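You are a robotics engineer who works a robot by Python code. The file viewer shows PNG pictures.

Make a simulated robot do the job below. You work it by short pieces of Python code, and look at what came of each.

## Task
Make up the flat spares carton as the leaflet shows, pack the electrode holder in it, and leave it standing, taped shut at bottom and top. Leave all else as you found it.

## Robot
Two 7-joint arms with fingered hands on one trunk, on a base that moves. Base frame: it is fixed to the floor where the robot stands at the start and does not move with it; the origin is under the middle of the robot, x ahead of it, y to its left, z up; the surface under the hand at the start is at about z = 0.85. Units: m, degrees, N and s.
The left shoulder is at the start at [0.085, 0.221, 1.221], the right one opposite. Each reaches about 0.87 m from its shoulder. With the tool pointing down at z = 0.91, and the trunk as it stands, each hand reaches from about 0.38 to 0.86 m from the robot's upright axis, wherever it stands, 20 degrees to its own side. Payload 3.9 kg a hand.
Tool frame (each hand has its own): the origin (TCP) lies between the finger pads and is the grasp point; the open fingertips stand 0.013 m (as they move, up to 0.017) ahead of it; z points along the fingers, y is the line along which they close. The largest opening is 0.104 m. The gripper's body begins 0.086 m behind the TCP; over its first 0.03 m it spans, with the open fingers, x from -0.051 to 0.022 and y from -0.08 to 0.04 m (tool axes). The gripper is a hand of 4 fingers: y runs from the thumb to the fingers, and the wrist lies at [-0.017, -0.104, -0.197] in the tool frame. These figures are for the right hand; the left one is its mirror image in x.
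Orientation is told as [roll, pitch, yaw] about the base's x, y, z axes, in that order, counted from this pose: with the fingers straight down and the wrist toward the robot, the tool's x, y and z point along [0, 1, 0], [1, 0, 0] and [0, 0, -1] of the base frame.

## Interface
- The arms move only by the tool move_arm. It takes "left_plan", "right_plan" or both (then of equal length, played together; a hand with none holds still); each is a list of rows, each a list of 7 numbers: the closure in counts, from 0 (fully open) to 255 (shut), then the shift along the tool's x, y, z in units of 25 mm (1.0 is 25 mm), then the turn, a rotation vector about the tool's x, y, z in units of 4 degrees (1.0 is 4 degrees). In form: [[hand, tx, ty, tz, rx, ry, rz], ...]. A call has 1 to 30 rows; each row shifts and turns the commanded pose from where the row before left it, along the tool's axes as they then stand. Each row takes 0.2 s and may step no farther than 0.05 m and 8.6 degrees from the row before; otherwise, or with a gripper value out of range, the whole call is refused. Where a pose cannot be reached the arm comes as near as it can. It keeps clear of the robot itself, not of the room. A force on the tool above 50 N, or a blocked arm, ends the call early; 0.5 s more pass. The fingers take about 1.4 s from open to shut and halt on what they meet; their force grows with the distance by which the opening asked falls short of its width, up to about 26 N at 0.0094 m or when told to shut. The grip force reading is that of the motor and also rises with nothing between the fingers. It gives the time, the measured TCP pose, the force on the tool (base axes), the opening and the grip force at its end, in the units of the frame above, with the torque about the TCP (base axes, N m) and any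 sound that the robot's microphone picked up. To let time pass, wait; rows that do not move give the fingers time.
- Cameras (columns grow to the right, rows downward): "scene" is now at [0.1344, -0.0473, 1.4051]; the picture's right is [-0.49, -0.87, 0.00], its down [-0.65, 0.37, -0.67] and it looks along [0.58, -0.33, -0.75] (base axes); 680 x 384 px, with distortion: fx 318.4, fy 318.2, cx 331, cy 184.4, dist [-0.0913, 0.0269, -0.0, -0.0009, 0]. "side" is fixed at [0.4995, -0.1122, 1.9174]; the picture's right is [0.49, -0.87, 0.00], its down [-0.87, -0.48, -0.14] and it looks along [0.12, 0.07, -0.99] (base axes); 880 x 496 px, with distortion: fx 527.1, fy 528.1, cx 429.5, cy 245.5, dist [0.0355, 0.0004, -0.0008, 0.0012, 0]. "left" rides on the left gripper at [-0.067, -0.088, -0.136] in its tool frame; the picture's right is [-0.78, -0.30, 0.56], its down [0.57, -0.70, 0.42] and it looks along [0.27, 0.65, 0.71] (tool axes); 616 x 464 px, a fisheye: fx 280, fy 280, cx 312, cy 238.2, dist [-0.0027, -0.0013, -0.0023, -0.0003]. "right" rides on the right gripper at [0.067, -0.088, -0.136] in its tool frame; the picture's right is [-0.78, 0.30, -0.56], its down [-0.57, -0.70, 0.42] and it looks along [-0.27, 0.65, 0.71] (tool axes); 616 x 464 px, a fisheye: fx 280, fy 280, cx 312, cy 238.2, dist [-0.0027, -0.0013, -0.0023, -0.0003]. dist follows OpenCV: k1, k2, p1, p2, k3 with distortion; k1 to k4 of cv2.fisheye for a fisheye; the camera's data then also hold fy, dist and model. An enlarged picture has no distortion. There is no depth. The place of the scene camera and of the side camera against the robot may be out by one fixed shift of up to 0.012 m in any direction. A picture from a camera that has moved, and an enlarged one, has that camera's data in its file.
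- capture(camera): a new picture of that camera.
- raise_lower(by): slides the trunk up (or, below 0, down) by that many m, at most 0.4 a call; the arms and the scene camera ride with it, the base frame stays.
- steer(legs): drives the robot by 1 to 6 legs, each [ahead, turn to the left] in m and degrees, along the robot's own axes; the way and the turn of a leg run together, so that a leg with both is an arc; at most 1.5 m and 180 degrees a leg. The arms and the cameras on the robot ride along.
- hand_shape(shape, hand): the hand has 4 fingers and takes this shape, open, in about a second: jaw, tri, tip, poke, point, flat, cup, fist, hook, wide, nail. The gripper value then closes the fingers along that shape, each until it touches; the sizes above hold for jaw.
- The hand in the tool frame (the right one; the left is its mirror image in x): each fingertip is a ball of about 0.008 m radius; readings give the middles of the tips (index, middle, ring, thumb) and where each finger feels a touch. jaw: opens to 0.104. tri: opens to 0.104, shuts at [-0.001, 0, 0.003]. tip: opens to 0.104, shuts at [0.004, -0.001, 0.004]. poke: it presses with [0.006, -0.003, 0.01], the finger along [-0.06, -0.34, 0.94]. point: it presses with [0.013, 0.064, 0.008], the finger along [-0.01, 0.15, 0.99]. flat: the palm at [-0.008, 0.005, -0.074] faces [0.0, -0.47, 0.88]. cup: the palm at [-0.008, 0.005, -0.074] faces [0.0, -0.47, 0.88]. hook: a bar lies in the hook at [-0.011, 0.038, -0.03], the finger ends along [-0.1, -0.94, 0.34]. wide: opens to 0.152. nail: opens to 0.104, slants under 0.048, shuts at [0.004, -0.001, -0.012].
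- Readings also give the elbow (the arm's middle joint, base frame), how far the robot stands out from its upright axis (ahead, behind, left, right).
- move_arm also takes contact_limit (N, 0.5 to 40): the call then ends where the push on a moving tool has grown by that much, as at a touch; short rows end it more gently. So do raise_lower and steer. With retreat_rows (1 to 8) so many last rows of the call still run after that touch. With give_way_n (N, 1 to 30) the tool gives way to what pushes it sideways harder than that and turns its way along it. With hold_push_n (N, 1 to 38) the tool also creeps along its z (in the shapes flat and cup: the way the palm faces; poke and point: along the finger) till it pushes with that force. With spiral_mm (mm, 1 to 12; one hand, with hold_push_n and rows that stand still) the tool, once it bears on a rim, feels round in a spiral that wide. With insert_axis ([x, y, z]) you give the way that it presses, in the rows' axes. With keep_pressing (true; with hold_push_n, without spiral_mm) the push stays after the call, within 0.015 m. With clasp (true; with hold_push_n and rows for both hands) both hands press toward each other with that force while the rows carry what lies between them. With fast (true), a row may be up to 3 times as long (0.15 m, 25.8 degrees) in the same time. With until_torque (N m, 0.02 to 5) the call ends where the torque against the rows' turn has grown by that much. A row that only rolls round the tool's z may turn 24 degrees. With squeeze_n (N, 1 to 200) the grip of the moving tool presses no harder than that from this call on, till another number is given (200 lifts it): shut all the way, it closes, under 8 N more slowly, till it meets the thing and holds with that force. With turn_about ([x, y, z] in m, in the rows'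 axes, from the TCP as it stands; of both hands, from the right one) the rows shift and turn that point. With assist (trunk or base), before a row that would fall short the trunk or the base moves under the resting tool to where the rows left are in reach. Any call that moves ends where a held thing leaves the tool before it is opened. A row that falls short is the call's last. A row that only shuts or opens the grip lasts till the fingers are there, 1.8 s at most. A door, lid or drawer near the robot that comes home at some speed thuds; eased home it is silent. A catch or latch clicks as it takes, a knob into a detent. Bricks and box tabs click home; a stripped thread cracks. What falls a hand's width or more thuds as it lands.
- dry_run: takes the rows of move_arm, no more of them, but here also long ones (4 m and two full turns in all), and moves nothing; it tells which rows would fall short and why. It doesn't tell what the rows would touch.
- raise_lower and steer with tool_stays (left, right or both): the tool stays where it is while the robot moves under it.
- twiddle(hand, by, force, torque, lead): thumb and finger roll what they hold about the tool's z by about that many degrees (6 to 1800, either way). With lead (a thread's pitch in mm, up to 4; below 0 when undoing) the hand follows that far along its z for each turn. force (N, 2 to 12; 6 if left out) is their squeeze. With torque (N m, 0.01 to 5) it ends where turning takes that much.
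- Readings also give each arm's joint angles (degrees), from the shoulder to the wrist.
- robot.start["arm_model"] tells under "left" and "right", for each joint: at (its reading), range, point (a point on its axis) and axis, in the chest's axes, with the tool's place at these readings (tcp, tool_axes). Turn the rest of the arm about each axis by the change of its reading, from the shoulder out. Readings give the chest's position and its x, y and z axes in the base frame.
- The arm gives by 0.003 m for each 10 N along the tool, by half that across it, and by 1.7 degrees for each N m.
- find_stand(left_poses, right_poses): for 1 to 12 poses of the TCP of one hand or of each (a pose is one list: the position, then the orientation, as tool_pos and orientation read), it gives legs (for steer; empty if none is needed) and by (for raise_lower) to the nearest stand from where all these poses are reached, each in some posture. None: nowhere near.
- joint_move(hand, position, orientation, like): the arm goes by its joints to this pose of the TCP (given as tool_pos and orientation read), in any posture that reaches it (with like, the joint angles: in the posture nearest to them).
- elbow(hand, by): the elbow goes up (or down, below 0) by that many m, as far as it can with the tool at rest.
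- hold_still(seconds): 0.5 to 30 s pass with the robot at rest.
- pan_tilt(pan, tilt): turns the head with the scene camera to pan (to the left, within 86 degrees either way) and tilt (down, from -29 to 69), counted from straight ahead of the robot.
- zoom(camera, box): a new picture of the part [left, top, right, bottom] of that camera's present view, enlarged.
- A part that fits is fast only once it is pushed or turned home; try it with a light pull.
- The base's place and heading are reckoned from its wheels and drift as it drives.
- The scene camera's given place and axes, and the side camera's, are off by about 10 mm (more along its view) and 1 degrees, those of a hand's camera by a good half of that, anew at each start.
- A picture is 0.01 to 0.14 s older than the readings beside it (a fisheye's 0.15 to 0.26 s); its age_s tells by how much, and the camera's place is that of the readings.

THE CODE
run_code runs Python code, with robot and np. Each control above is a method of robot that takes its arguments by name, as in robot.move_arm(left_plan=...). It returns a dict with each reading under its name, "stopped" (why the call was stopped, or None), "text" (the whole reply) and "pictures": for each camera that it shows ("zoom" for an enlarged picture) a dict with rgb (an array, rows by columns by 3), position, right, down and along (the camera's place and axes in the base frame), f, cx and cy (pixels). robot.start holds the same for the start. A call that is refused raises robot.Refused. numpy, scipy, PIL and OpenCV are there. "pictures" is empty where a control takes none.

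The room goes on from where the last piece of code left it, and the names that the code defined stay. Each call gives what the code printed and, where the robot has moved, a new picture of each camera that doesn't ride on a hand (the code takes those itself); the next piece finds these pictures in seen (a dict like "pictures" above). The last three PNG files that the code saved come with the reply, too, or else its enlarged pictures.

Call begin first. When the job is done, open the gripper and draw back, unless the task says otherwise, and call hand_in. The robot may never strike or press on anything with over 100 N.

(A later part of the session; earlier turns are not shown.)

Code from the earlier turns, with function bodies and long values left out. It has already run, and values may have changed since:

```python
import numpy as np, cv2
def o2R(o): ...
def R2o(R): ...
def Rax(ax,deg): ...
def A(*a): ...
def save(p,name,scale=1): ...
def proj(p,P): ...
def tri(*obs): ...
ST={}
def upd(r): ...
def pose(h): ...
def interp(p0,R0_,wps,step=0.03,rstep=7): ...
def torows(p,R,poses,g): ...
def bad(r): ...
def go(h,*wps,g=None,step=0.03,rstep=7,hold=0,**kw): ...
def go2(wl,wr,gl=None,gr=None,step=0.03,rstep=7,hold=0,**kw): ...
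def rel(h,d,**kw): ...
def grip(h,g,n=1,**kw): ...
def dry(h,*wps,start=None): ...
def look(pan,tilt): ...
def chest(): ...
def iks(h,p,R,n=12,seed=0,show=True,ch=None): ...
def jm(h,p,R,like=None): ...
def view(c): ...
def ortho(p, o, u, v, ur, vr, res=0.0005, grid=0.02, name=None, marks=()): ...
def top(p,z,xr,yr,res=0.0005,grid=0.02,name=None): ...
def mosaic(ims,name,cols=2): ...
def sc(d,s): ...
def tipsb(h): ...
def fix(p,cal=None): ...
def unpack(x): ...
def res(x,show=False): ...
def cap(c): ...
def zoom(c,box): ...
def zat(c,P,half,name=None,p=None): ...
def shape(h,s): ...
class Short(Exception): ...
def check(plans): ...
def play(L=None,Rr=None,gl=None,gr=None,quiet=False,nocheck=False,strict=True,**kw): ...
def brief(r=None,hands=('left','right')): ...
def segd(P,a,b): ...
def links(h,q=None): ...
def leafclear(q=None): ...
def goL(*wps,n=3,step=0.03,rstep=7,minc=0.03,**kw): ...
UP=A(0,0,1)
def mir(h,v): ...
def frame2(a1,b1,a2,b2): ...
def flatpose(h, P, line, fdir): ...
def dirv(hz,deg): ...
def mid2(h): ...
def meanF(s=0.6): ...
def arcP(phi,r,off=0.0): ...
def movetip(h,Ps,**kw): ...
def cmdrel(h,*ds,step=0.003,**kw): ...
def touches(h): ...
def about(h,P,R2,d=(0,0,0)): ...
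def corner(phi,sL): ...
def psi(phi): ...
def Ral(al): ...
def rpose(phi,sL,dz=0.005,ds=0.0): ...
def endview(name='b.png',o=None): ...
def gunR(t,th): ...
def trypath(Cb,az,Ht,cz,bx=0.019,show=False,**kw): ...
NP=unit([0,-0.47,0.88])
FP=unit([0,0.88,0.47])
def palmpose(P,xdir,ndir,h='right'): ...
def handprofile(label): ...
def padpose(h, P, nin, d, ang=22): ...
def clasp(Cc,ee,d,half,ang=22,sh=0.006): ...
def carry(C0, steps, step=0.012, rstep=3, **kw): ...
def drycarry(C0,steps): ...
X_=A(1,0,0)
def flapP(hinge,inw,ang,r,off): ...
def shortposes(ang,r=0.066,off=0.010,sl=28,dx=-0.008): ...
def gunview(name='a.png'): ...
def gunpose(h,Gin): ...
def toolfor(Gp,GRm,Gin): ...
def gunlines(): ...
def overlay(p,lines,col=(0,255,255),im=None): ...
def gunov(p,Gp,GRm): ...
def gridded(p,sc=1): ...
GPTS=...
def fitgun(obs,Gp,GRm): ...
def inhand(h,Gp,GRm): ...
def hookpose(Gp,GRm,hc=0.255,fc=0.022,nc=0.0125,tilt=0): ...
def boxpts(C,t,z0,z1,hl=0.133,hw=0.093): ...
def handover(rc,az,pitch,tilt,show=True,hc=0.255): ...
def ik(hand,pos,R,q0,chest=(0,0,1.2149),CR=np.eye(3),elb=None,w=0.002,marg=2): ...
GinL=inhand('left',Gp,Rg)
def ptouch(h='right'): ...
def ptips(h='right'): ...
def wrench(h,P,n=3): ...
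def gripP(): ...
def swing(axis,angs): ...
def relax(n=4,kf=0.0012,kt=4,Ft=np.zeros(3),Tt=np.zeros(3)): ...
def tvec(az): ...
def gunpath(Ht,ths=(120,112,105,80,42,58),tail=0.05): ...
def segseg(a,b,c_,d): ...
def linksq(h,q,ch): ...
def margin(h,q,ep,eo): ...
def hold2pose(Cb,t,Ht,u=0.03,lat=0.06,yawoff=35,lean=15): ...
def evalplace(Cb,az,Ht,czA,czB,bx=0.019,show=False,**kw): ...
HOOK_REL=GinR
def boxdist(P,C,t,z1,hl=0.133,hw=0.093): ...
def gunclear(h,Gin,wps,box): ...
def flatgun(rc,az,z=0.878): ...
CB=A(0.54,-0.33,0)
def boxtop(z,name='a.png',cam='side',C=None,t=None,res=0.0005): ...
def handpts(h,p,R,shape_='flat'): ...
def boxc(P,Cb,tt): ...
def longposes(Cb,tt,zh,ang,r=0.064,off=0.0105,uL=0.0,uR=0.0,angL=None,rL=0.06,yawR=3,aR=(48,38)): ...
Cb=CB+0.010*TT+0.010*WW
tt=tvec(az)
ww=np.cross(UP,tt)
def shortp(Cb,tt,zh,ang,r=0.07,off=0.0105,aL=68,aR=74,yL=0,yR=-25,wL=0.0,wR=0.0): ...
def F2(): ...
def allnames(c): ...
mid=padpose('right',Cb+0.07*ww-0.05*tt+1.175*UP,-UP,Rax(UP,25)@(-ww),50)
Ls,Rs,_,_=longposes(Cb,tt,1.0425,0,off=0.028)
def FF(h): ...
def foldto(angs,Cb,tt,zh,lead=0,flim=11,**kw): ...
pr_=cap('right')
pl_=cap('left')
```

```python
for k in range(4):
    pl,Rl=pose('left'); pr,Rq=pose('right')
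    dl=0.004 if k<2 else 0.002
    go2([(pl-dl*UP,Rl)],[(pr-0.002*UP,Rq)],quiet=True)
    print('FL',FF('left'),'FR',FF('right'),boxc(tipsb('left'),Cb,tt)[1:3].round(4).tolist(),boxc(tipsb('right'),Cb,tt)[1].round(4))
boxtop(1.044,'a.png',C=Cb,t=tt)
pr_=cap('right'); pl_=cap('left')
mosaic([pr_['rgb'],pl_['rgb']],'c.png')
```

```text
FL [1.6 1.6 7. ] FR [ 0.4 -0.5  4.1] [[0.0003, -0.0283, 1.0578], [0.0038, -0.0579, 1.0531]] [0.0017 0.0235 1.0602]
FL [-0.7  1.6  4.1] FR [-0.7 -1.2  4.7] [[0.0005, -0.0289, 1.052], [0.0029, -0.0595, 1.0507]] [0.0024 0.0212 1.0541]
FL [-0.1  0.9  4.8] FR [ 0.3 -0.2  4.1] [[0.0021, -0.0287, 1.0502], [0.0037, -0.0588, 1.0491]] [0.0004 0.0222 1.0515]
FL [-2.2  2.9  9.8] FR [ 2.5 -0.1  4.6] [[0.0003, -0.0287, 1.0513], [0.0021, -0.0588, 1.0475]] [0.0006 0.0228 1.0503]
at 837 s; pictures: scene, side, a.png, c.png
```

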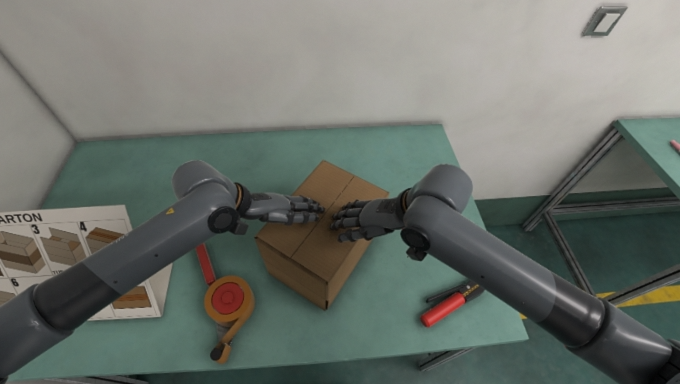

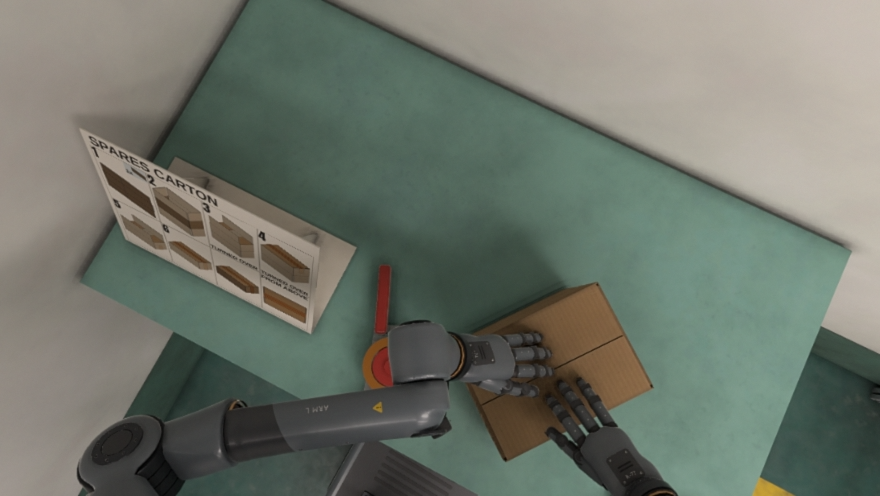

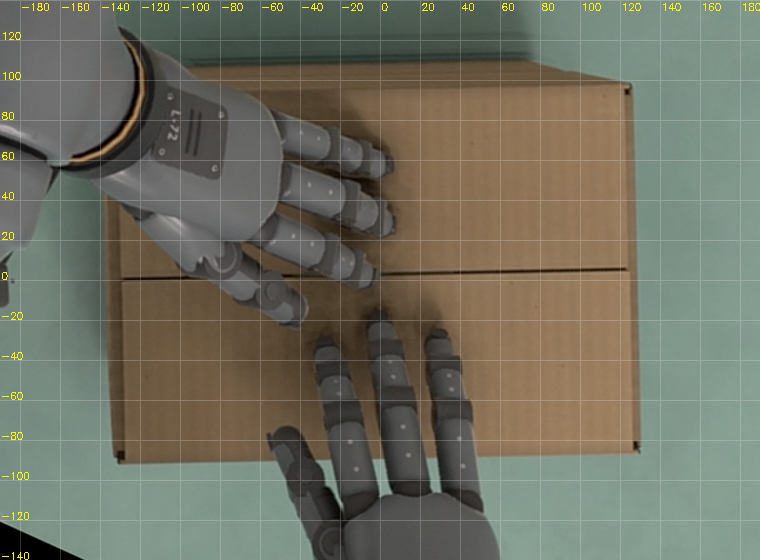

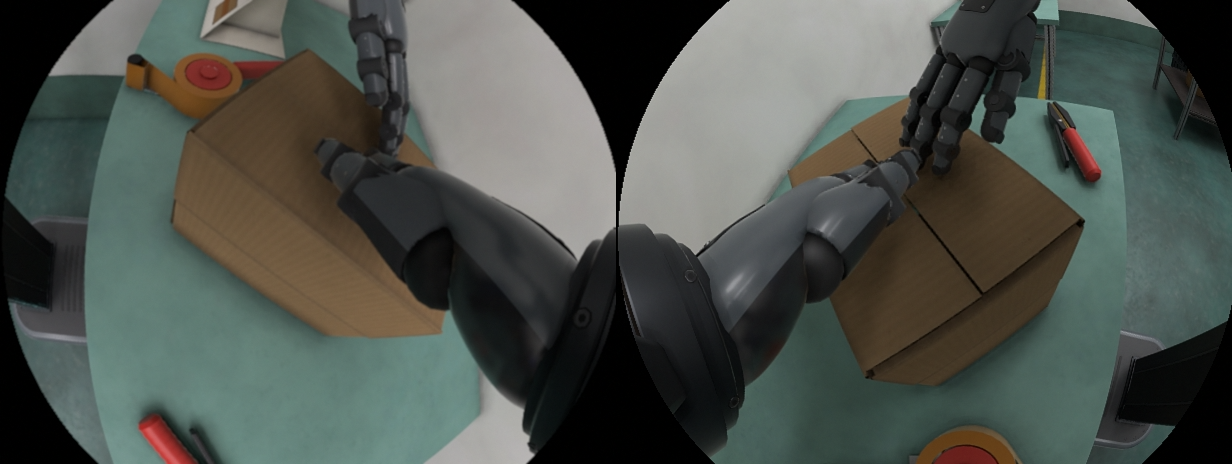

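```python
upd(robot.hold_still(seconds=3))
Cb=Cb+0.002*tt-0.0035*ww; az=145.2; tt=tvec(az); ww=np.cross(UP,tt)
foldto([84,74,64,56,48,42],Cb,tt,1.0425,lead=0,r=0.066)
boxtop(1.095,'a.png',C=Cb,t=tt)
import time
t0=time.time()
print(evalplace(Cb,az,1.043,1.34,1.48,show=True)); print(evalplace(CB,138,1.043,1.34,1.48,show=True)); print(time.time()-t0)
```

```text
84 FL [-1.5  0.1  3.4] FR [-0.8 -1.9  1.8] mL [-0.003 -0.03   1.055] mR [0.    0.029 1.057]
74 FL [-0.3  0.2  0.7] FR [-0.4  0.1  0.5] mL [-0.001 -0.039  1.066] mR [-0.     0.029  1.068]
64 FL [ 0.2 -0.2  0.5] FR [-0.2 -0.1 -1.2] mL [-0.003 -0.042  1.078] mR [-0.     0.037  1.079]
56 FL [ 0.4  0.3 -1. ] FR [ 0.4 -0.3  0.2] mL [-0.001 -0.048  1.084] mR [-0.001  0.042  1.087]
48 FL [ 0.  -0.4  0.1] FR [0.4 0.4 0.1] mL [-0.002 -0.052  1.091] mR [-0.001  0.051  1.093]
42 FL [-0.9 -0.3  0.7] FR [-0.1  0.1 -1.1] mL [-0.002 -0.058  1.095] mR [0.002 0.055 1.098]
-0.145 0.993 120 [ 64.  17.  47.  21.  89. -91.  30.] elb [ 0.38 -0.59  1.25] wr [ 0.7  -0.65  1.14] tcp [ 0.75 -0.47  1.26]
-0.145 1.043 112 [ 51.  16.  21.  54. 112. -81.  42.] elb [ 0.35 -0.59  1.19] wr [ 0.7  -0.64  1.21] tcp [ 0.72 -0.45  1.32]
-0.06 1.055 105 [ 32.  15.   7.  92. 113. -67.  50.] elb [ 0.28 -0.6   1.12] wr [ 0.61 -0.58  1.24] tcp [ 0.62 -0.38  1.34]
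0.05 1.055 105 [ 11.  12.  -6. 101. 117. -62.  33.] elb [ 0.18 -0.59  1.21] wr [ 0.52 -0.51  1.24] tcp [ 0.53 -0.32  1.34]
0.133 1.055 80 [ -1.  22. -33. 132.  92. -42.  28.] elb [ 0.11 -0.63  1.21] wr [ 0.37 -0.41  1.29] tcp [ 0.36 -0.2   1.34]
0.145 0.973 42 [ 12.  30. -84. 114. -13.  -5.  82.] elb [ 0.15 -0.65  1.22] wr [ 0.24 -0.32  1.19] tcp [ 0.22 -0.1   1.15]
0.145 0.973 58 [ 17.  37. -79. 117.  -5.   5.  95.] elb [ 0.18 -0.68  1.25] wr [ 0.29 -0.35  1.21] tcp [ 0.27 -0.13  1.2 ]
[ 0.5263 -0.3267] 145.2 1.043 1.34 1.48 L 37 50 leaf 0.12 R [-6, 34, 38, 35, 12, 30, 27] d [0.2, 0.19, 0.1, 0.02, 0.0, 0.07, 0.04]
[ 61.  49. -61. 107. 109. -73. -63.] [0.3394 0.0647 1.2808] [ 26.  40. -40.  94.  92. -59. -63.] [0.2379 0.0674 1.2839]
None
-0.145 0.993 120 [ 52.  16.  32.  40. 106. -83.  36.] elb [ 0.35 -0.59  1.2 ] wr [ 0.68 -0.67  1.13] tcp [ 0.75 -0.5   1.26]
-0.145 1.043 112 [ 44.  16.  21.  65. 110. -75.  45.] elb [ 0.32 -0.6   1.17] wr [ 0.67 -0.66  1.21] tcp [ 0.72 -0.47  1.32]
-0.06 1.055 105 [ 28.  15.   7.  97. 110. -60.  51.] elb [ 0.26 -0.6   1.11] wr [ 0.59 -0.59  1.24] tcp [ 0.63 -0.39  1.34]
0.05 1.055 105 [  9.  11.  -6. 104. 114. -55.  32.] elb [ 0.17 -0.59  1.2 ] wr [ 0.51 -0.51  1.24] tcp [ 0.55 -0.32  1.34]
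0.133 1.055 80 [  3.  23. -37. 130.  83. -31.  34.] elb [ 0.13 -0.63  1.21] wr [ 0.38 -0.4   1.29] tcp [ 0.39 -0.18  1.34]
0.145 0.973 42 [  7.  20. -77. 108.  -7. -10.  72.] elb [ 0.13 -0.61  1.2 ] wr [ 0.25 -0.29  1.19] tcp [ 0.27 -0.07  1.15]
0.145 0.973 58 [ 13.  29. -74. 114.   3.  -1.  85.] elb [ 0.17 -0.65  1.22] wr [ 0.3  -0.33  1.21] tcp [ 0.31 -0.11  1.2 ]
[ 0.54 -0.33] 138 1.043 1.34 1.48 L 37 48 leaf 0.12 R [32, 39, 38, 34, 14, 36, 30] d [0.21, 0.19, 0.1, 0.02, 0.0, 0.05, 0.04]
[ 65.  46. -64.  99. 113. -78. -72.] [0.3536 0.046  1.2894] [ 33.  35. -40.  83.  96. -67. -72.] [0.2719 0.0414 1.2912]
None
3.2280240058898926
at 847 s; pictures: scene, side, a.png
```

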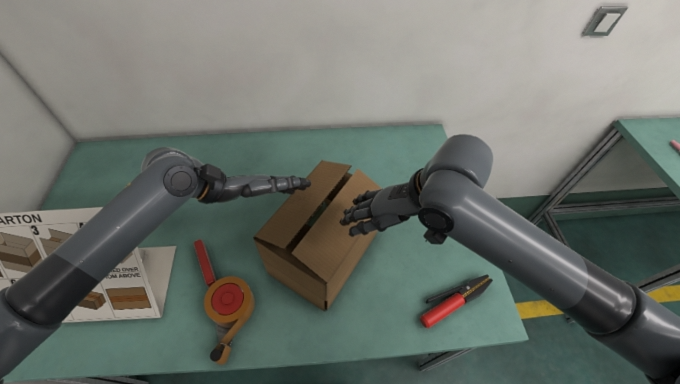

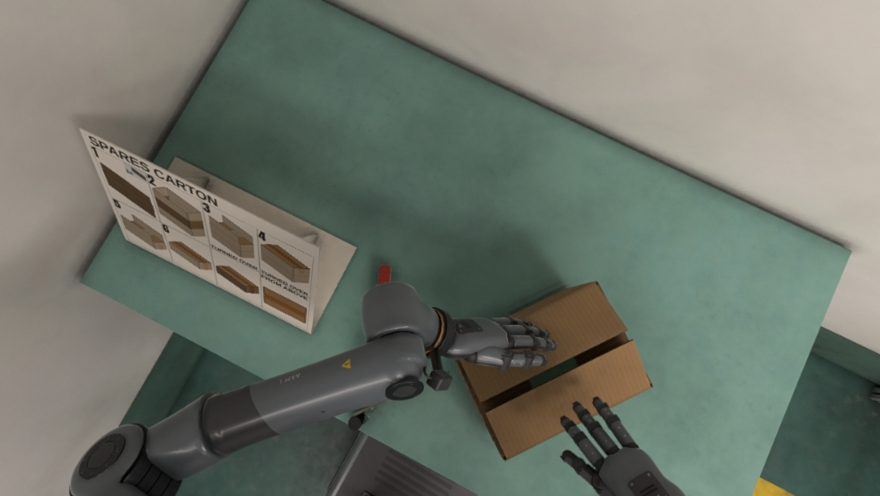

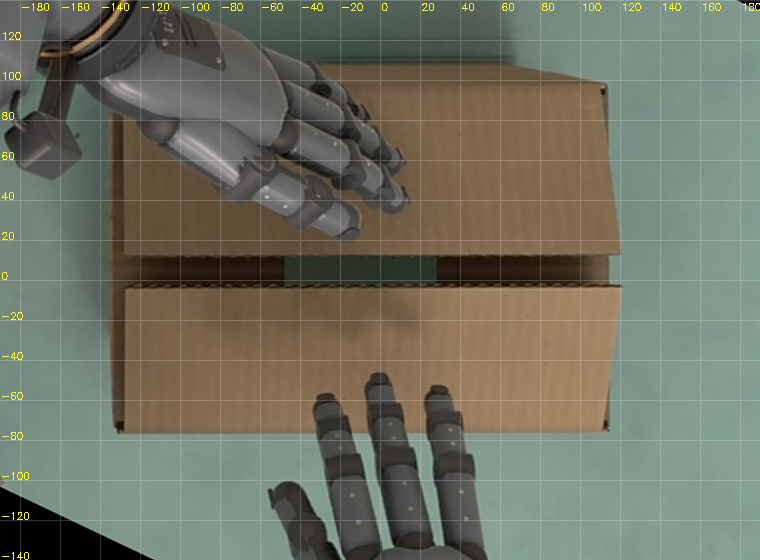

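```python
pl,Rl=pose('left'); pr,Rq=pose('right')
go2([(pl+0.06*UP-0.02*ww,Rl)],[(pr+0.05*UP+0.02*ww,Rq)],quiet=True)
try: goL((A(0.58,-0.05,1.27),o2R([-20,0,-20])))
except Short as e: print('short',e)
ps=cap('side')
top(ps,0.9045,(0.22,0.62),(-0.25,0.1),name='a.png')
r_=handover((0.49,-0.195,1.22),25,40,5); print(r_)
print(evalplace(Cb,az,1.043,1.34,1.48,show=True,ths=(106,104,104,80,42,58)))
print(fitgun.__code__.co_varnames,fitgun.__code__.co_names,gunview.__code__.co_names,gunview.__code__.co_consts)
```

```text
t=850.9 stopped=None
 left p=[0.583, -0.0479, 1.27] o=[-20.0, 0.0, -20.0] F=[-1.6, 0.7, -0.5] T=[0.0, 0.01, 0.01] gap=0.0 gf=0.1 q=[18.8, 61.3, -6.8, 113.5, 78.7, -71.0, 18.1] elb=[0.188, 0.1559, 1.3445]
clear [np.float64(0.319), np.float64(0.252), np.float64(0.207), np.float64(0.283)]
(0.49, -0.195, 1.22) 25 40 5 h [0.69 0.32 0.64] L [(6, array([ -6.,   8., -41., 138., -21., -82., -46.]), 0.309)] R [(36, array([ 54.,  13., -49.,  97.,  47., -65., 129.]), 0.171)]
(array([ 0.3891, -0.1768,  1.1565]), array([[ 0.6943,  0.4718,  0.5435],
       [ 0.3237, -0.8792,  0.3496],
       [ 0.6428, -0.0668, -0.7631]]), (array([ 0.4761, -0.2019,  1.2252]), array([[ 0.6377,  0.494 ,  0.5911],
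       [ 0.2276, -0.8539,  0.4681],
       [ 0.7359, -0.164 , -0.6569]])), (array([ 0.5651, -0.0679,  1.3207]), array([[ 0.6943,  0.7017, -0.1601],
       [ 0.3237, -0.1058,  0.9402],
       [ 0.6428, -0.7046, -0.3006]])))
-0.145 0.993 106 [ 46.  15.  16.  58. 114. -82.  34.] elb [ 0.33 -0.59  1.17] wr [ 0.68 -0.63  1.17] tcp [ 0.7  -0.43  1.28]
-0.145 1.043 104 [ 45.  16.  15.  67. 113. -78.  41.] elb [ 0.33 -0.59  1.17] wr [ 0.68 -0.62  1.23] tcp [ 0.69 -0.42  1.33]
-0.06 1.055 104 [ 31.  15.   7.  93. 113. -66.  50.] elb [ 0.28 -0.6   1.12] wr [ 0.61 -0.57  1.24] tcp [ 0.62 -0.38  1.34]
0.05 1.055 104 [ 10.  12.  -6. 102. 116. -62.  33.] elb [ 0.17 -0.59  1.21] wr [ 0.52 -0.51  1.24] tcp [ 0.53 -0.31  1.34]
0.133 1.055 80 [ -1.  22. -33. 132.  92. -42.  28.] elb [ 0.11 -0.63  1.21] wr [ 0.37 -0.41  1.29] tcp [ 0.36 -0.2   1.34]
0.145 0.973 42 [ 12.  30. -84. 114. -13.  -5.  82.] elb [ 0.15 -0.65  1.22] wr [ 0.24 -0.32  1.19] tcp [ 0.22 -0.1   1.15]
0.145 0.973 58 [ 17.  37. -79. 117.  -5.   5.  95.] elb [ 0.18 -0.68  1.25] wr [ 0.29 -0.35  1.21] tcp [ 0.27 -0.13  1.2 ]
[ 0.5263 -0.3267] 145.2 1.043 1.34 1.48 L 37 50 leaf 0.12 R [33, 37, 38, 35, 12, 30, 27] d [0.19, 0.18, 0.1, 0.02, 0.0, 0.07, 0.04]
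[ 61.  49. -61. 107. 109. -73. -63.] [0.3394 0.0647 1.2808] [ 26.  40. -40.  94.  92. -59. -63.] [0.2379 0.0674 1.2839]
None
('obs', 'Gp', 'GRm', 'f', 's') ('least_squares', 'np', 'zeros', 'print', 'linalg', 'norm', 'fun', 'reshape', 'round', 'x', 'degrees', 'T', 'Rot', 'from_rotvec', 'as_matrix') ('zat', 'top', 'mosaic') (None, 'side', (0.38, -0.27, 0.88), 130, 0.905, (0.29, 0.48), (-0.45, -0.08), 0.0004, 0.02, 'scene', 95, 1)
at 851 s; pictures: scene, side, a.png
```

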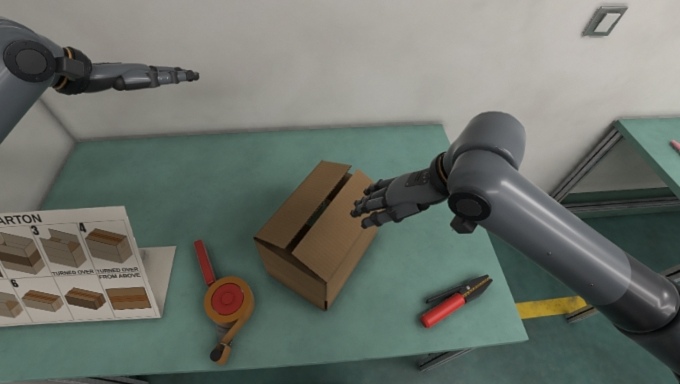

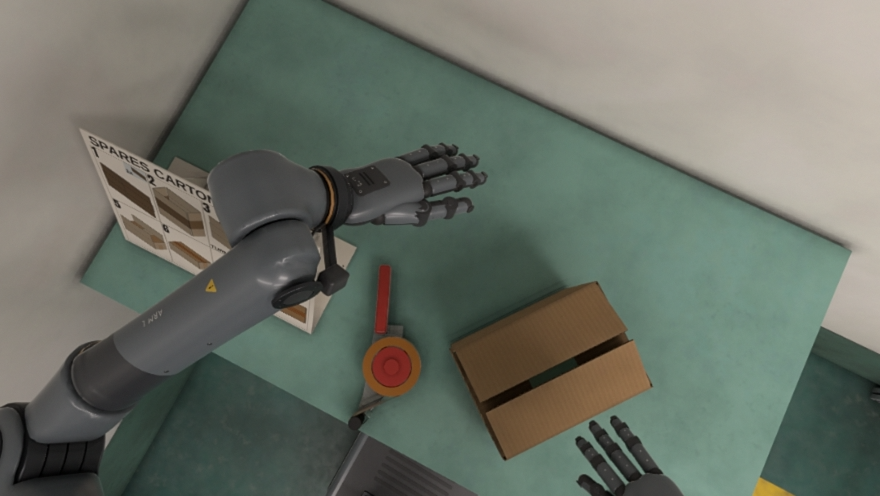

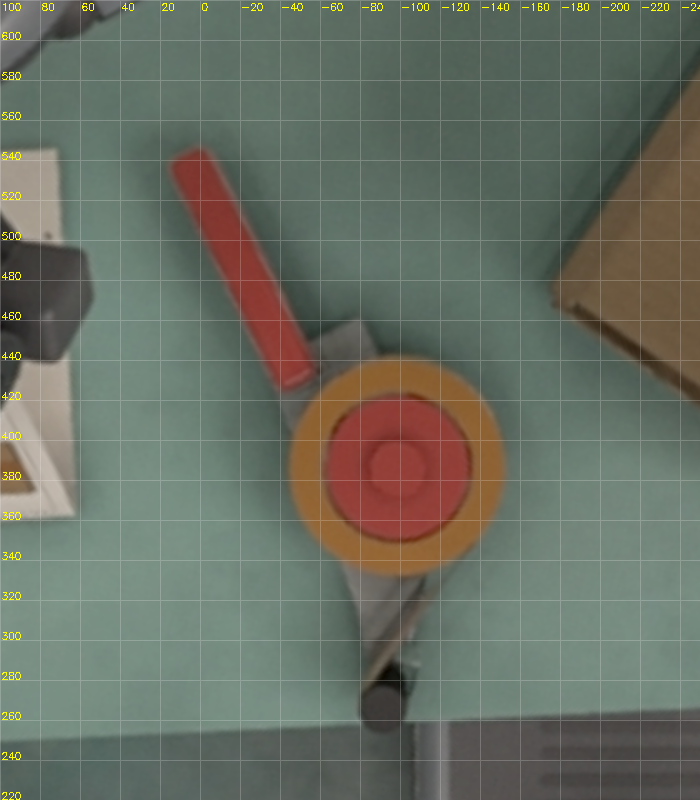

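```python
shape('left','wide'); shape('right','hook')
Gp0,GR0=flatgun((0.386,-0.099),26.2); print(Gp0,GR0)
hh=GR0[:,0]
PG=A(0.386,-0.099,0.879)-0.008*hh
try:
    goL((PG+0.25*UP+0.03*X_,GR0),(PG+0.09*UP,GR0),g=40)
except Short as e: print('short',e)
print(tipsb('left'),boxc(tipsb('left'),Cb,tt))
pl_=cap('left'); save(pl_,'a.png')
```

```text
[ 0.2656 -0.0921  0.878 ] [[ 0.8973  0.4415 -0.    ]
 [ 0.4415 -0.8973 -0.    ]
 [ 0.      0.     -1.    ]]
t=858.0 stopped=None
 left p=[0.3783, -0.1027, 0.9692] o=[-0.1, -0.2, -63.9] F=[-0.2, 0.1, 0.9] T=[0.01, 0.02, -0.04] gap=0.15 gf=0.1 q=[-14.1, 53.9, -29.1, 120.7, 58.1, -45.5, -36.9] elb=[0.0476, 0.1364, 1.2849]
clear [np.float64(0.41), np.float64(0.116), np.float64(0.113), np.float64(0.177)]
[[ 0.4013 -0.1838  0.9836]
 [ 0.4246 -0.1734  0.9822]
 [ 0.4482 -0.1606  0.9869]
 [ 0.3409 -0.0281  0.9833]] [[ 0.1842 -0.0461  0.9836]
 [ 0.171  -0.0679  0.9822]
 [ 0.1589 -0.0919  0.9869]
 [ 0.3227 -0.1394  0.9833]]
at 858 s; pictures: scene, side, a.png
```

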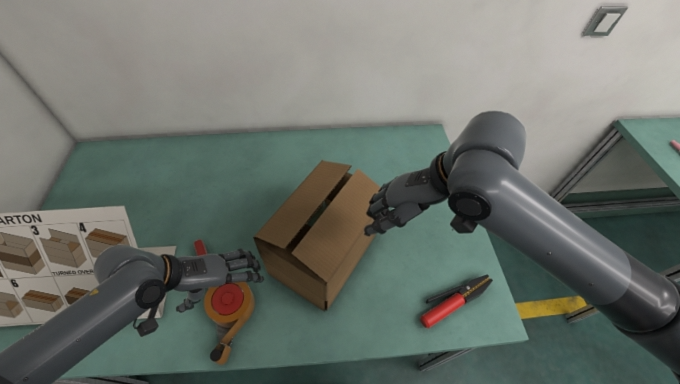

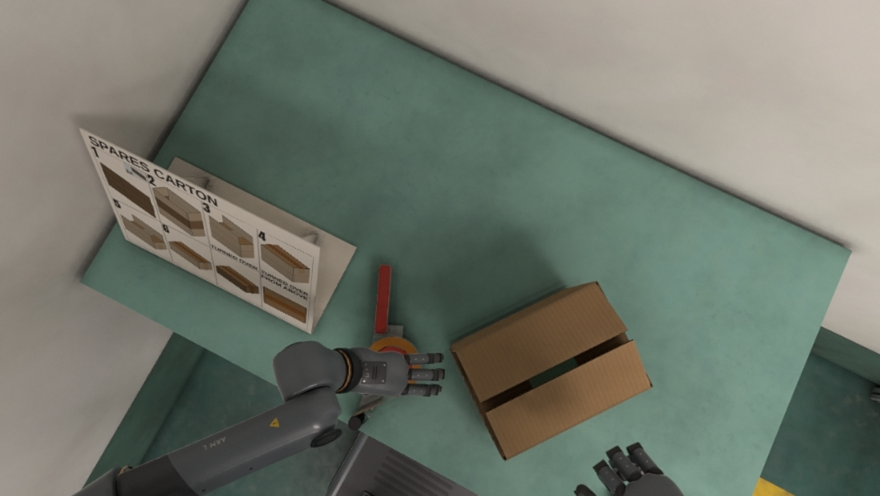

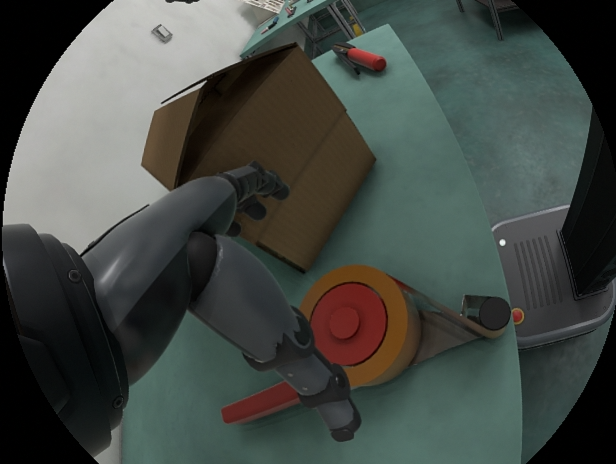

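```python
grip('left',35,1,quiet=True)
print(ST['left_finger_gap'])
go('left',(PG+0.03*UP,GR0),step=0.02,quiet=True)
go('left',(PG,GR0),step=0.01,contact_limit=8,quiet=True); print(ST['stopped'],leafclear())
grip('left',255,2,squeeze_n=200,quiet=True)
brief(hands=('left',))
go('left',(PG+0.03*UP,GR0),step=0.01,quiet=True)
brief(hands=('left',))
pl_=cap('left'); save(pl_,'a.png')
```

```text
t=859.4 stopped=None
 left p=[0.3781, -0.1028, 0.9697] o=[-0.1, 0.1, -63.9] F=[-0.5, 0.6, -0.1] T=[-0.03, 0.01, -0.01] gap=0.1299 gf=0.1 q=[-14.2, 53.9, -29.0, 120.8, 58.1, -45.5, -36.8] elb=[0.0465, 0.1347, 1.2853]
  | left_mean force: [-0.18, 0.01, 0.12]
  | right_mean force: [-0.02, 0.05, -0.15]
0.1299
None [np.float64(0.381), np.float64(0.076), np.float64(0.079), np.float64(0.142)]
t=863.4 stopped=None
 left p=[0.378, -0.1026, 0.8798] o=[-0.1, 0.0, -63.9] F=[0.2, -0.5, 0.9] T=[0.05, 0.03, -0.01] gap=0.1185 gf=13.3 q=[-9.2, 46.5, -36.4, 103.7, 60.1, -38.2, -46.9] elb=[0.0637, 0.1082, 1.2515]
  | left_mean force: [0.09, -0.16, 1.14]
  | left_touch: [[-0.0099, 0.0494, -0.0251], [0.0118, 0.0518, 0.0042], -, [-0.0027, -0.0525, -0.0248]]
  | right_mean force: [0.03, 0.0, 0.01]
t=863.4 stopped=None
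 left p=[0.378, -0.1026, 0.8798] o=[-0.1, 0.0, -63.9] F=[0.2, -0.5, 0.9] T=[0.05, 0.03, -0.01] gap=0.1185 gf=13.3 q=[-9.2, 46.5, -36.4, 103.7, 60.1, -38.2, -46.9] elb=[0.0637, 0.1082, 1.2515]
  | left_mean force: [0.09, -0.16, 1.14]
  | left_touch: [[-0.0099, 0.0494, -0.0251], [0.0118, 0.0518, 0.0042], -, [-0.0027, -0.0525, -0.0248]]
  | right_mean force: [0.03, 0.0, 0.01]
t=864.5 stopped=None
 left p=[0.377, -0.1023, 0.9086] o=[0.0, -0.2, -63.3] F=[-0.7, -0.2, -3.9] T=[-0.06, 0.06, 0.0] gap=0.0963 gf=26.2 q=[-11.4, 49.3, -34.2, 109.7, 58.8, -39.8, -43.0] elb=[0.0557, 0.1193, 1.2617]
  | left_touch: [[-0.0106, 0.0523, -0.0216], [0.0113, 0.0557, 0.0022], [0.0323, 0.0498, 0.0], [-0.0035, -0.0493, -0.023]]
at 865 s; pictures: scene, side, a.png
```

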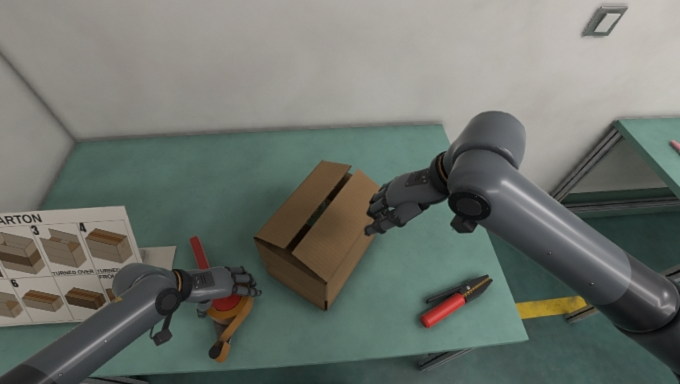

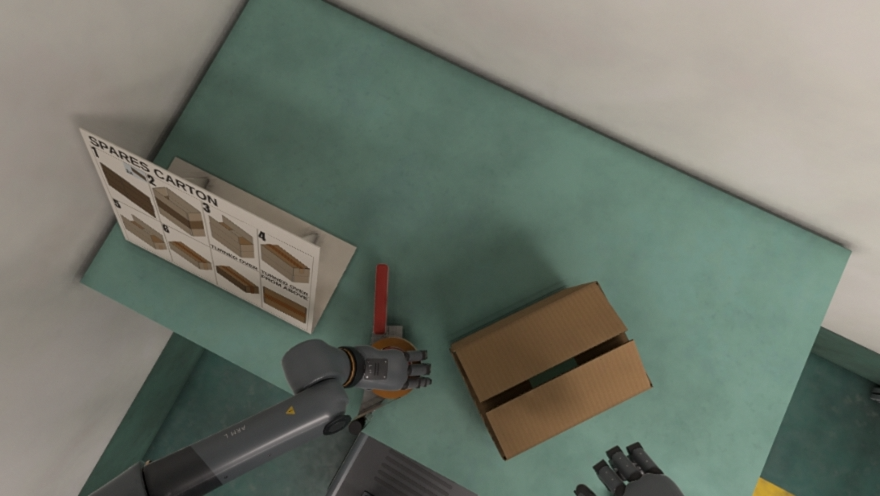

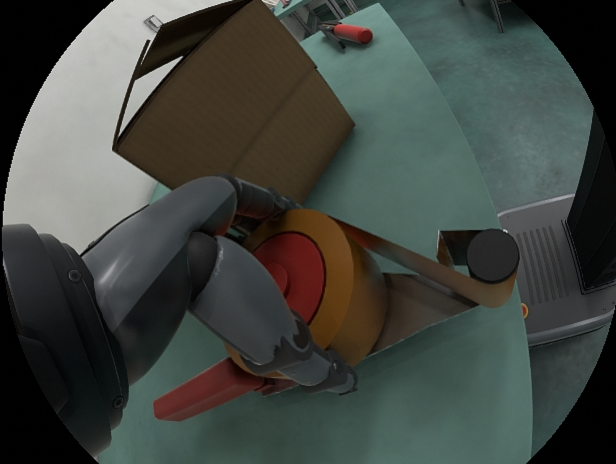

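```python
Gh,Rh,LH,RH=handover((0.49,-0.195,1.22),25,40,5,show=False)
pl,Rl=pose('left')
wps=[(A(0.385,-0.10,1.05),Rl),(A(0.44,-0.10,1.16),Rl),LH]
print(gunclear('left',GinL,wps,(Cb,tt,1.085)))
print(dry('left',*wps)['text'])
print(pose('right'))
ov=gunov(pl_,*gunpose('left',GinL)); 
print(type(ov))
try: save(ov,'a.png')
except Exception as e: print(e); ov.save('a.png')
```

```text
gun clearance: box 0.031 leaflet 0.062 lowest 0.867
(np.float64(0.03134785438226569), np.float64(0.061839284665959254), np.float64(0.8666436635402915))
10 rows: every row is in reach
left fingertips at the last pose, as now bent (base frame): [[0.501, -0.266, 1.204], [0.515, -0.252, 1.22], [0.525, -0.244, 1.24], [0.447, -0.153, 1.232]]
every row is in reach
left fingertips at the last pose, as now bent (base frame): [[0.501, -0.266, 1.204], [0.515, -0.252, 1.22], [0.525, -0.244, 1.24], [0.447, -0.153, 1.232]]
(array([ 0.4175, -0.4701,  1.158 ]), array([[-0.8496,  0.508 , -0.1414],
       [ 0.5273,  0.8194, -0.2248],
       [ 0.0017, -0.2656, -0.9641]]))
<class 'numpy.ndarray'>
at 865 s; pictures: scene, side, a.png
```

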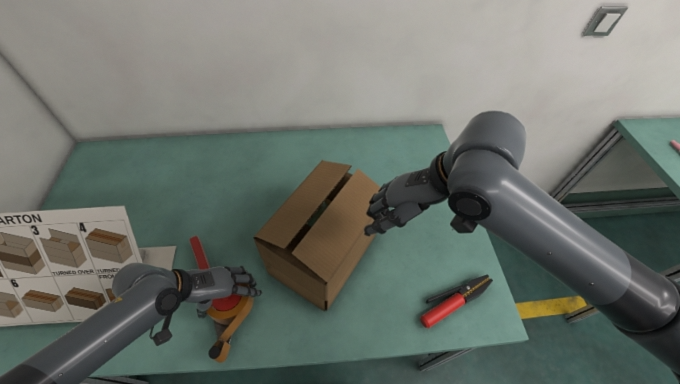

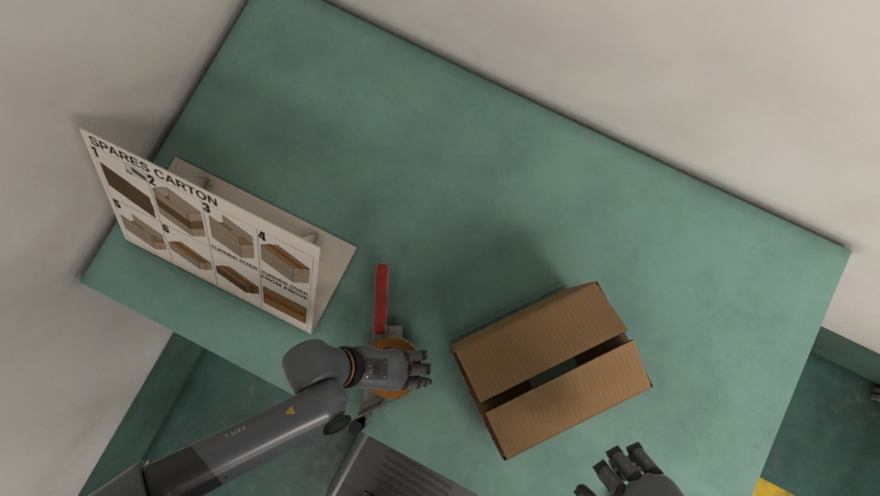

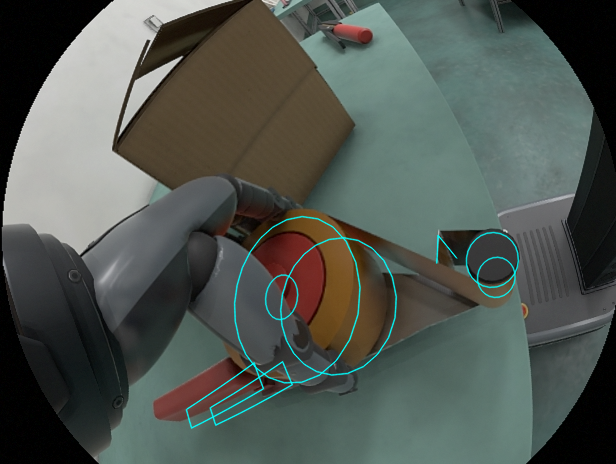

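```python
wps=[(A(0.385,-0.095,1.08),Rl),(A(0.44,-0.095,1.18),Rl),LH]
print(gunclear('left',GinL,wps,(Cb,tt,1.085)))
try: goL(*wps)
except Short as e: print('short',e)
Gp,Rg=gunpose('left',GinL)
pl_=cap('left'); pr_=cap('right')
zs=zat('side',Gp+Rg@A(0.14,0.03,0),150); zc=zat('scene',Gp+Rg@A(0.14,0.03,0),190)
save(gunov(pl_,Gp,Rg),'a.png',2); save(gunov(zs,Gp,Rg),'b.png'); save(gunov(zc,Gp,Rg),'c.png')
for n_,p_ in (('left',pl_),('side',zs),('scene',zc)):
    print(n_,{k:np.round(proj(p_,Gp+Rg@v)).ravel().tolist() for k,v in GPTS.items()})
```

```text
gun clearance: box 0.042 leaflet 0.061 lowest 0.868
(np.float64(0.04201789130970045), np.float64(0.06147164722461199), np.float64(0.868013107984736))
t=870.9 stopped=None
 left p=[0.4761, -0.2021, 1.2228] o=[48.3, 9.6, -60.0] F=[0.7, 1.0, -3.8] T=[-0.04, 0.02, 0.01] gap=0.0965 gf=25.5 q=[-0.3, 19.5, -42.9, 139.4, -16.0, -83.7, -35.3] elb=[0.1085, -0.0102, 1.1862]
  | left_touch: [[-0.011, 0.0503, -0.0215], [0.0108, 0.0549, 0.004], [0.0322, 0.0488, -0.0003], [-0.0032, -0.0498, -0.0214]]
clear [np.float64(0.321), np.float64(0.317), np.float64(0.309), np.float64(0.354)]
left {'rt': [494.0, 263.0], 'rb': [497.0, 280.0], 'he': [188.0, 420.0], 'hf': [259.0, 378.0], 'pc': [269.0, 341.0], 'bt': [440.0, 238.0], 'bb': [457.0, 260.0], 'hub': [281.0, 299.0], 'hb': [212.0, 417.0]}
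side {'rt': [353.0, 522.0], 'rb': [350.0, 435.0], 'he': [492.0, -41.0], 'hf': [454.0, 233.0], 'pc': [543.0, 145.0], 'bt': [413.0, 505.0], 'bb': [406.0, 420.0], 'hub': [511.0, 364.0], 'hb': [483.0, -82.0]}
scene {'rt': [381.0, 345.0], 'rb': [376.0, 337.0], 'he': [296.0, 35.0], 'hf': [348.0, 170.0], 'pc': [380.0, 150.0], 'bt': [403.0, 322.0], 'bb': [396.0, 316.0], 'hub': [402.0, 217.0], 'hb': [298.0, 47.0]}
at 871 s; pictures: scene, side, a.png, b.png, c.png
```

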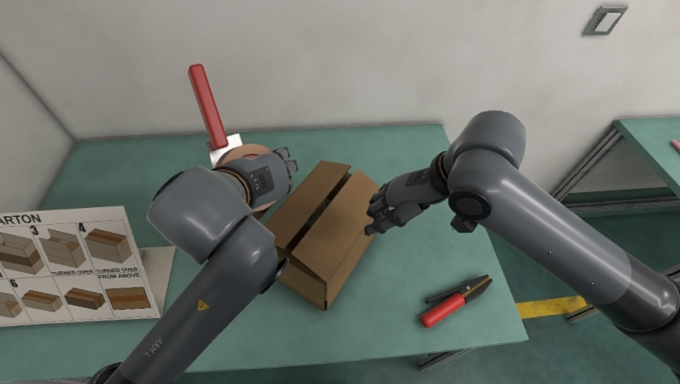

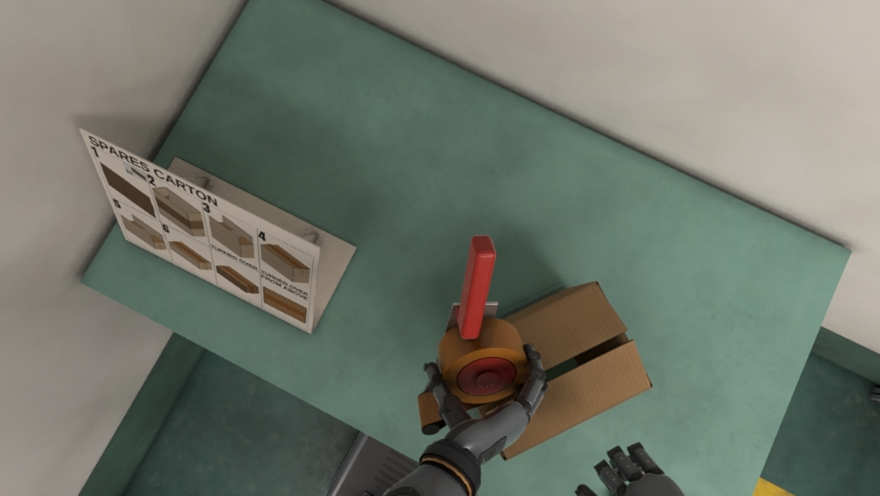

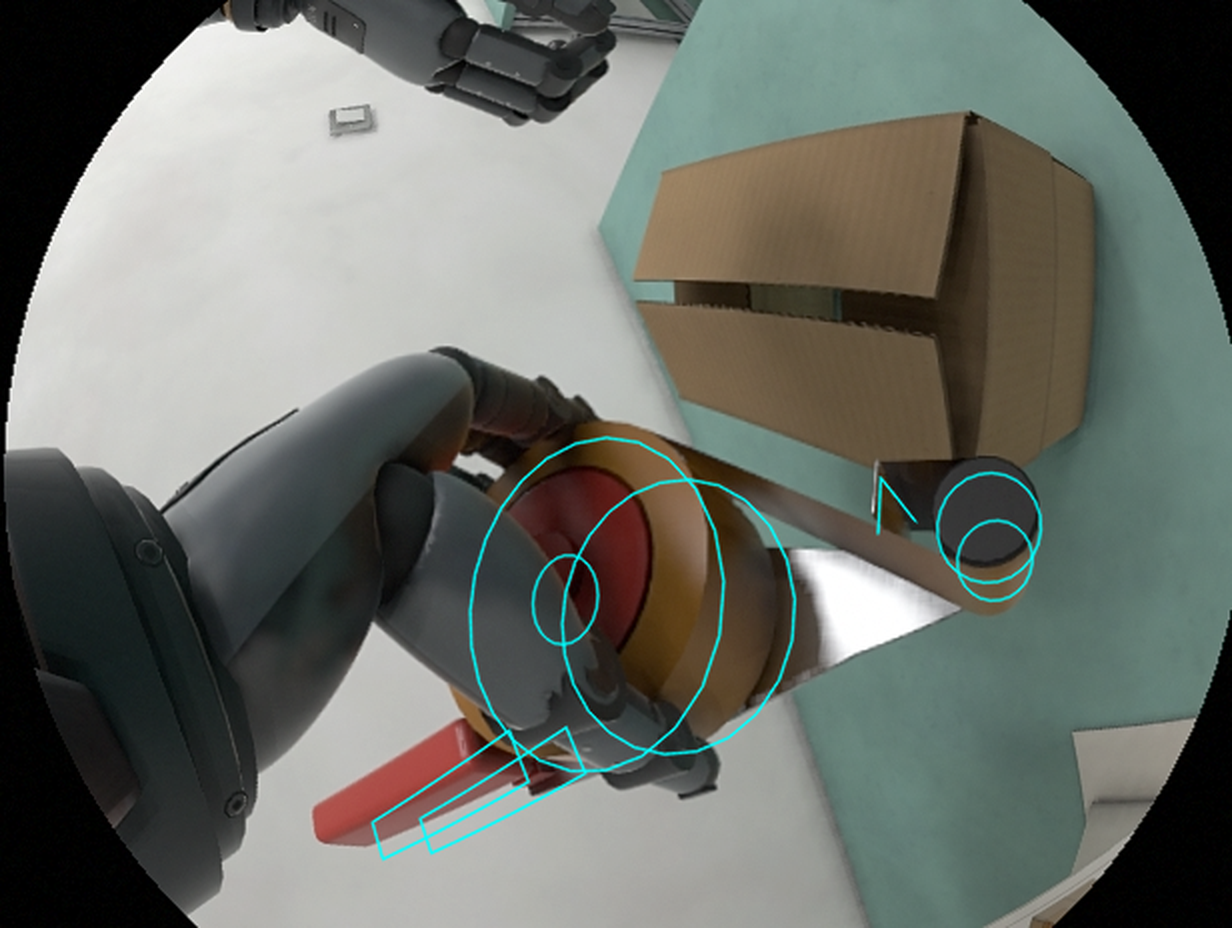

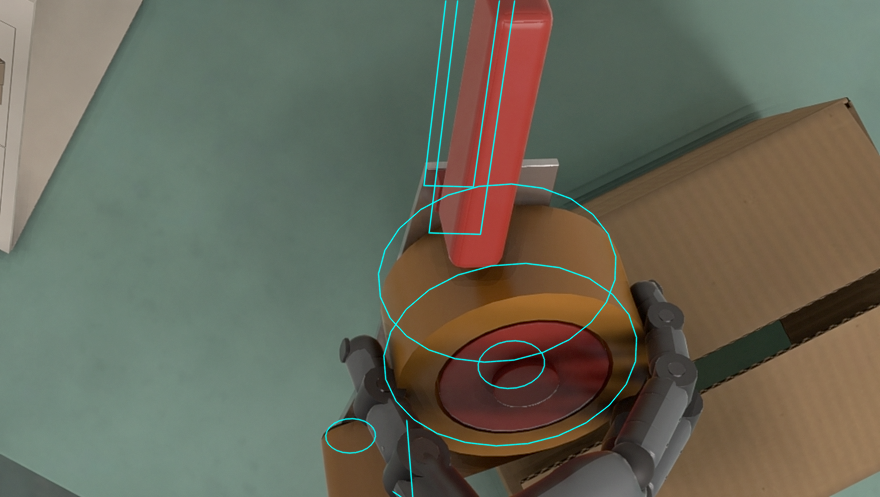

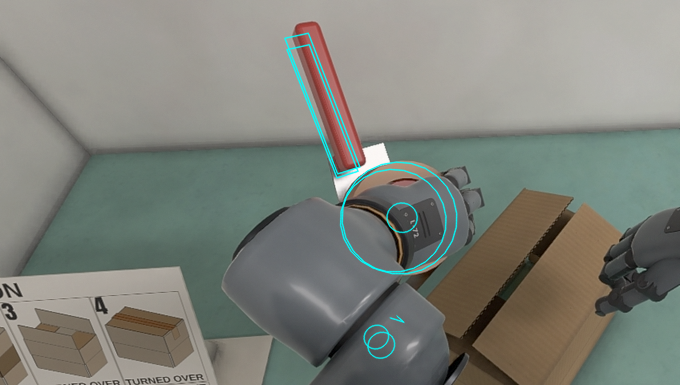

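```python
from scipy.optimize import least_squares
from scipy.spatial.transform import Rotation as Rot
def fitg(obs,Gp,Rg,prior=0.0):
    def f(x):
        R_=Rot.from_rotvec(x[3:]).as_matrix()@Rg; out=[]
        for p_,k,uv in obs:
            P=Gp+x[:3]+R_@(GPTS[k] if isinstance(k,str) else np.array(k))
            dist=np.linalg.norm(P-np.array(p_['position']))
            out+=list((np.ravel(proj(p_,P))-np.array(uv))*dist/p_['f']*1000)
        return np.r_[out,prior*x[:3]*1000,prior*x[3:]*150]
    s=least_squares(f,np.zeros(6))
    print('res mm',np.round(s.fun[:-6].reshape(-1,2),1).tolist(),'d',(s.x[:3]*1000).round(1),'rot',np.degrees(s.x[3:]).round(1))
    return Gp+s.x[:3],Rot.from_rotvec(s.x[3:]).as_matrix()@Rg
obs=[(pl_,'rt',(493,256)),(pl_,'bt',(438.5,231)),(pl_,'he',(158,411)),(zs,'hub',(526,388)),(zs,'he',(525,22)),(zs,'hf',(477,266)),(zs,'pc',(557,160)),(zc,'he',(309,22)),(zc,'hf',(352,166)),(zc,'pc',(384,144))]
Gp,Rg=fitg(obs,Gp,Rg)
GinL=inhand('left',Gp,Rg); print(GinL)
mosaic([gunov(zs,Gp,Rg)[:384,:680],gunov(zc,Gp,Rg)[:384,:680]],'a.png')
HP=hookpose(Gp,Rg,hc=0.262,fc=0.018); print(HP,R2o(HP[1]))
print('seated rel',toolfor(Gp,Rg,HOOK_REL))
o=iks('right',*HP,n=8)
```

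```text
res mm [[-0.2, 0.2], [0.4, 0.5], [-0.4, 0.7], [-0.3, -1.3], [1.5, -1.8], [-1.6, 0.2], [-0.2, 2.2], [-1.6, -0.5], [4.4, 1.0], [-0.7, 0.0]] d [1.2 0.  1.7] rot [ 7.3 -4.2  1.6]
(array([-0.0983, -0.0529,  0.0051]), array([[ 0.9996,  0.0224, -0.0165],
       [-0.0223,  0.9997,  0.0084],
       [ 0.0167, -0.008 ,  0.9998]]))
(array([ 0.5576, -0.0829,  1.3478]), array([[ 0.637 ,  0.7524, -0.1678],
       [ 0.2516,  0.0028,  0.9678],
       [ 0.7287, -0.6587, -0.1875]])) [75.5727 41.2003  0.2158]
seated rel (array([ 0.5685, -0.0746,  1.3631]), array([[ 0.6225,  0.7816, -0.041 ],
       [-0.0111,  0.0612,  0.9981],
       [ 0.7826, -0.6208,  0.0468]]))
  marg 36 [ 48.  13. -44. 104.  45. -62. 125.] elb [ 0.33 -0.55  1.29]
  marg 36 [ 48.  13. -44. 104.  45. -62. 125.] elb [ 0.33 -0.55  1.29]
  marg 36 [ 48.  13. -44. 104.  45. -62. 125.] elb [ 0.33 -0.55  1.29]
  marg 36 [ 48.  13. -44. 104.  45. -62. 125.] elb [ 0.33 -0.55  1.29]
  marg 36 [ 48.  13. -44. 104.  45. -62. 125.] elb [ 0.33 -0.55  1.29]
at 871 s; pictures: a.png
```

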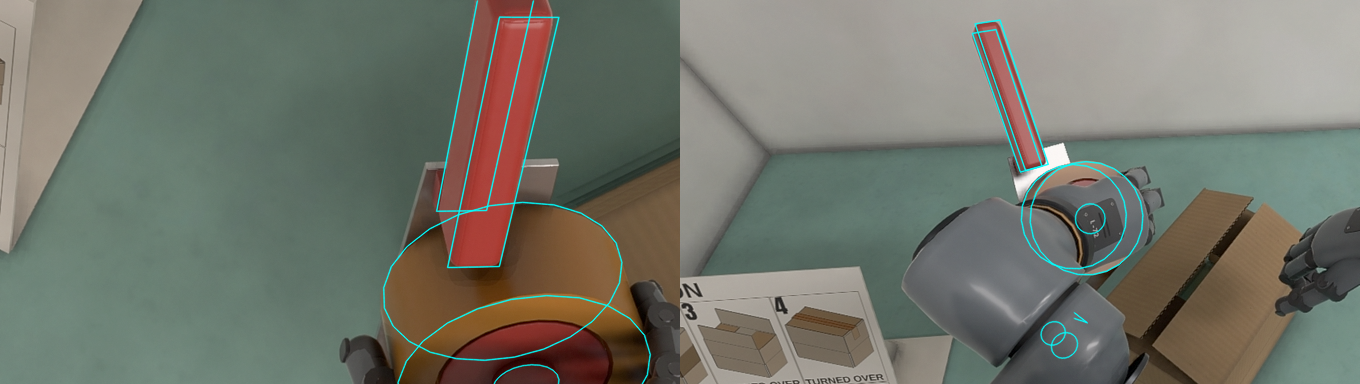

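```python
SP=toolfor(Gp,Rg,HOOK_REL)
nS=SP[1]@NP; fS=SP[1]@FP
SP=(SP[0]-0.005*fS,SP[1])
pre=(SP[0]-0.09*nS,SP[1]); print(pre[0],R2o(pre[1]),nS,fS)
pr,Rq=pose('right')
w1=(A(0.50,-0.45,1.27),o2R([20,20,40])); w2=(pre[0]-0.10*nS,pre[1])
print(dry('right',w1,w2,pre)['text'])
o=iks('right',*w2,n=6); o=iks('right',*pre,n=6)
```

```text
[ 0.6015 -0.1539  1.3357] [93.4235 38.3756  4.478 ] [-0.4043  0.8515  0.3338] [ 0.6701  0.5242 -0.5256]
12 rows: every row is in reach
right fingertips at the last pose, as now bent (base frame): [[0.633, -0.168, 1.323], [0.622, -0.161, 1.305], [0.605, -0.166, 1.291], [0.67, -0.192, 1.345]]
every row is in reach
right fingertips at the last pose, as now bent (base frame): [[0.633, -0.168, 1.323], [0.622, -0.161, 1.305], [0.605, -0.166, 1.291], [0.67, -0.192, 1.345]]
  marg 41 [ 31.  24. -29. 103.  62. -47. 102.] elb [ 0.27 -0.62  1.25]
  marg 41 [ 31.  24. -29. 103.  62. -47. 102.] elb [ 0.27 -0.62  1.25]
  marg 41 [ 31.  24. -29. 103.  62. -47. 102.] elb [ 0.27 -0.62  1.25]
  marg 41 [ 31.  24. -29. 103.  62. -47. 102.] elb [ 0.27 -0.62  1.25]
  marg 41 [ 31.  24. -29. 103.  62. -47. 102.] elb [ 0.27 -0.62  1.25]
  marg 37 [ 33.  14. -35. 106.  44. -50. 116.] elb [ 0.28 -0.57  1.24]
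  marg 37 [ 33.  14. -35. 106.  44. -50. 116.] elb [ 0.28 -0.57  1.24]
  marg 37 [ 33.  14. -35. 106.  44. -50. 116.] elb [ 0.28 -0.57  1.24]
  marg 37 [ 33.  14. -35. 106.  44. -50. 116.] elb [ 0.28 -0.57  1.24]
  marg 37 [ 33.  14. -35. 106.  44. -50. 116.] elb [ 0.28 -0.57  1.24]
at 871 s; pictures: scene, side
```

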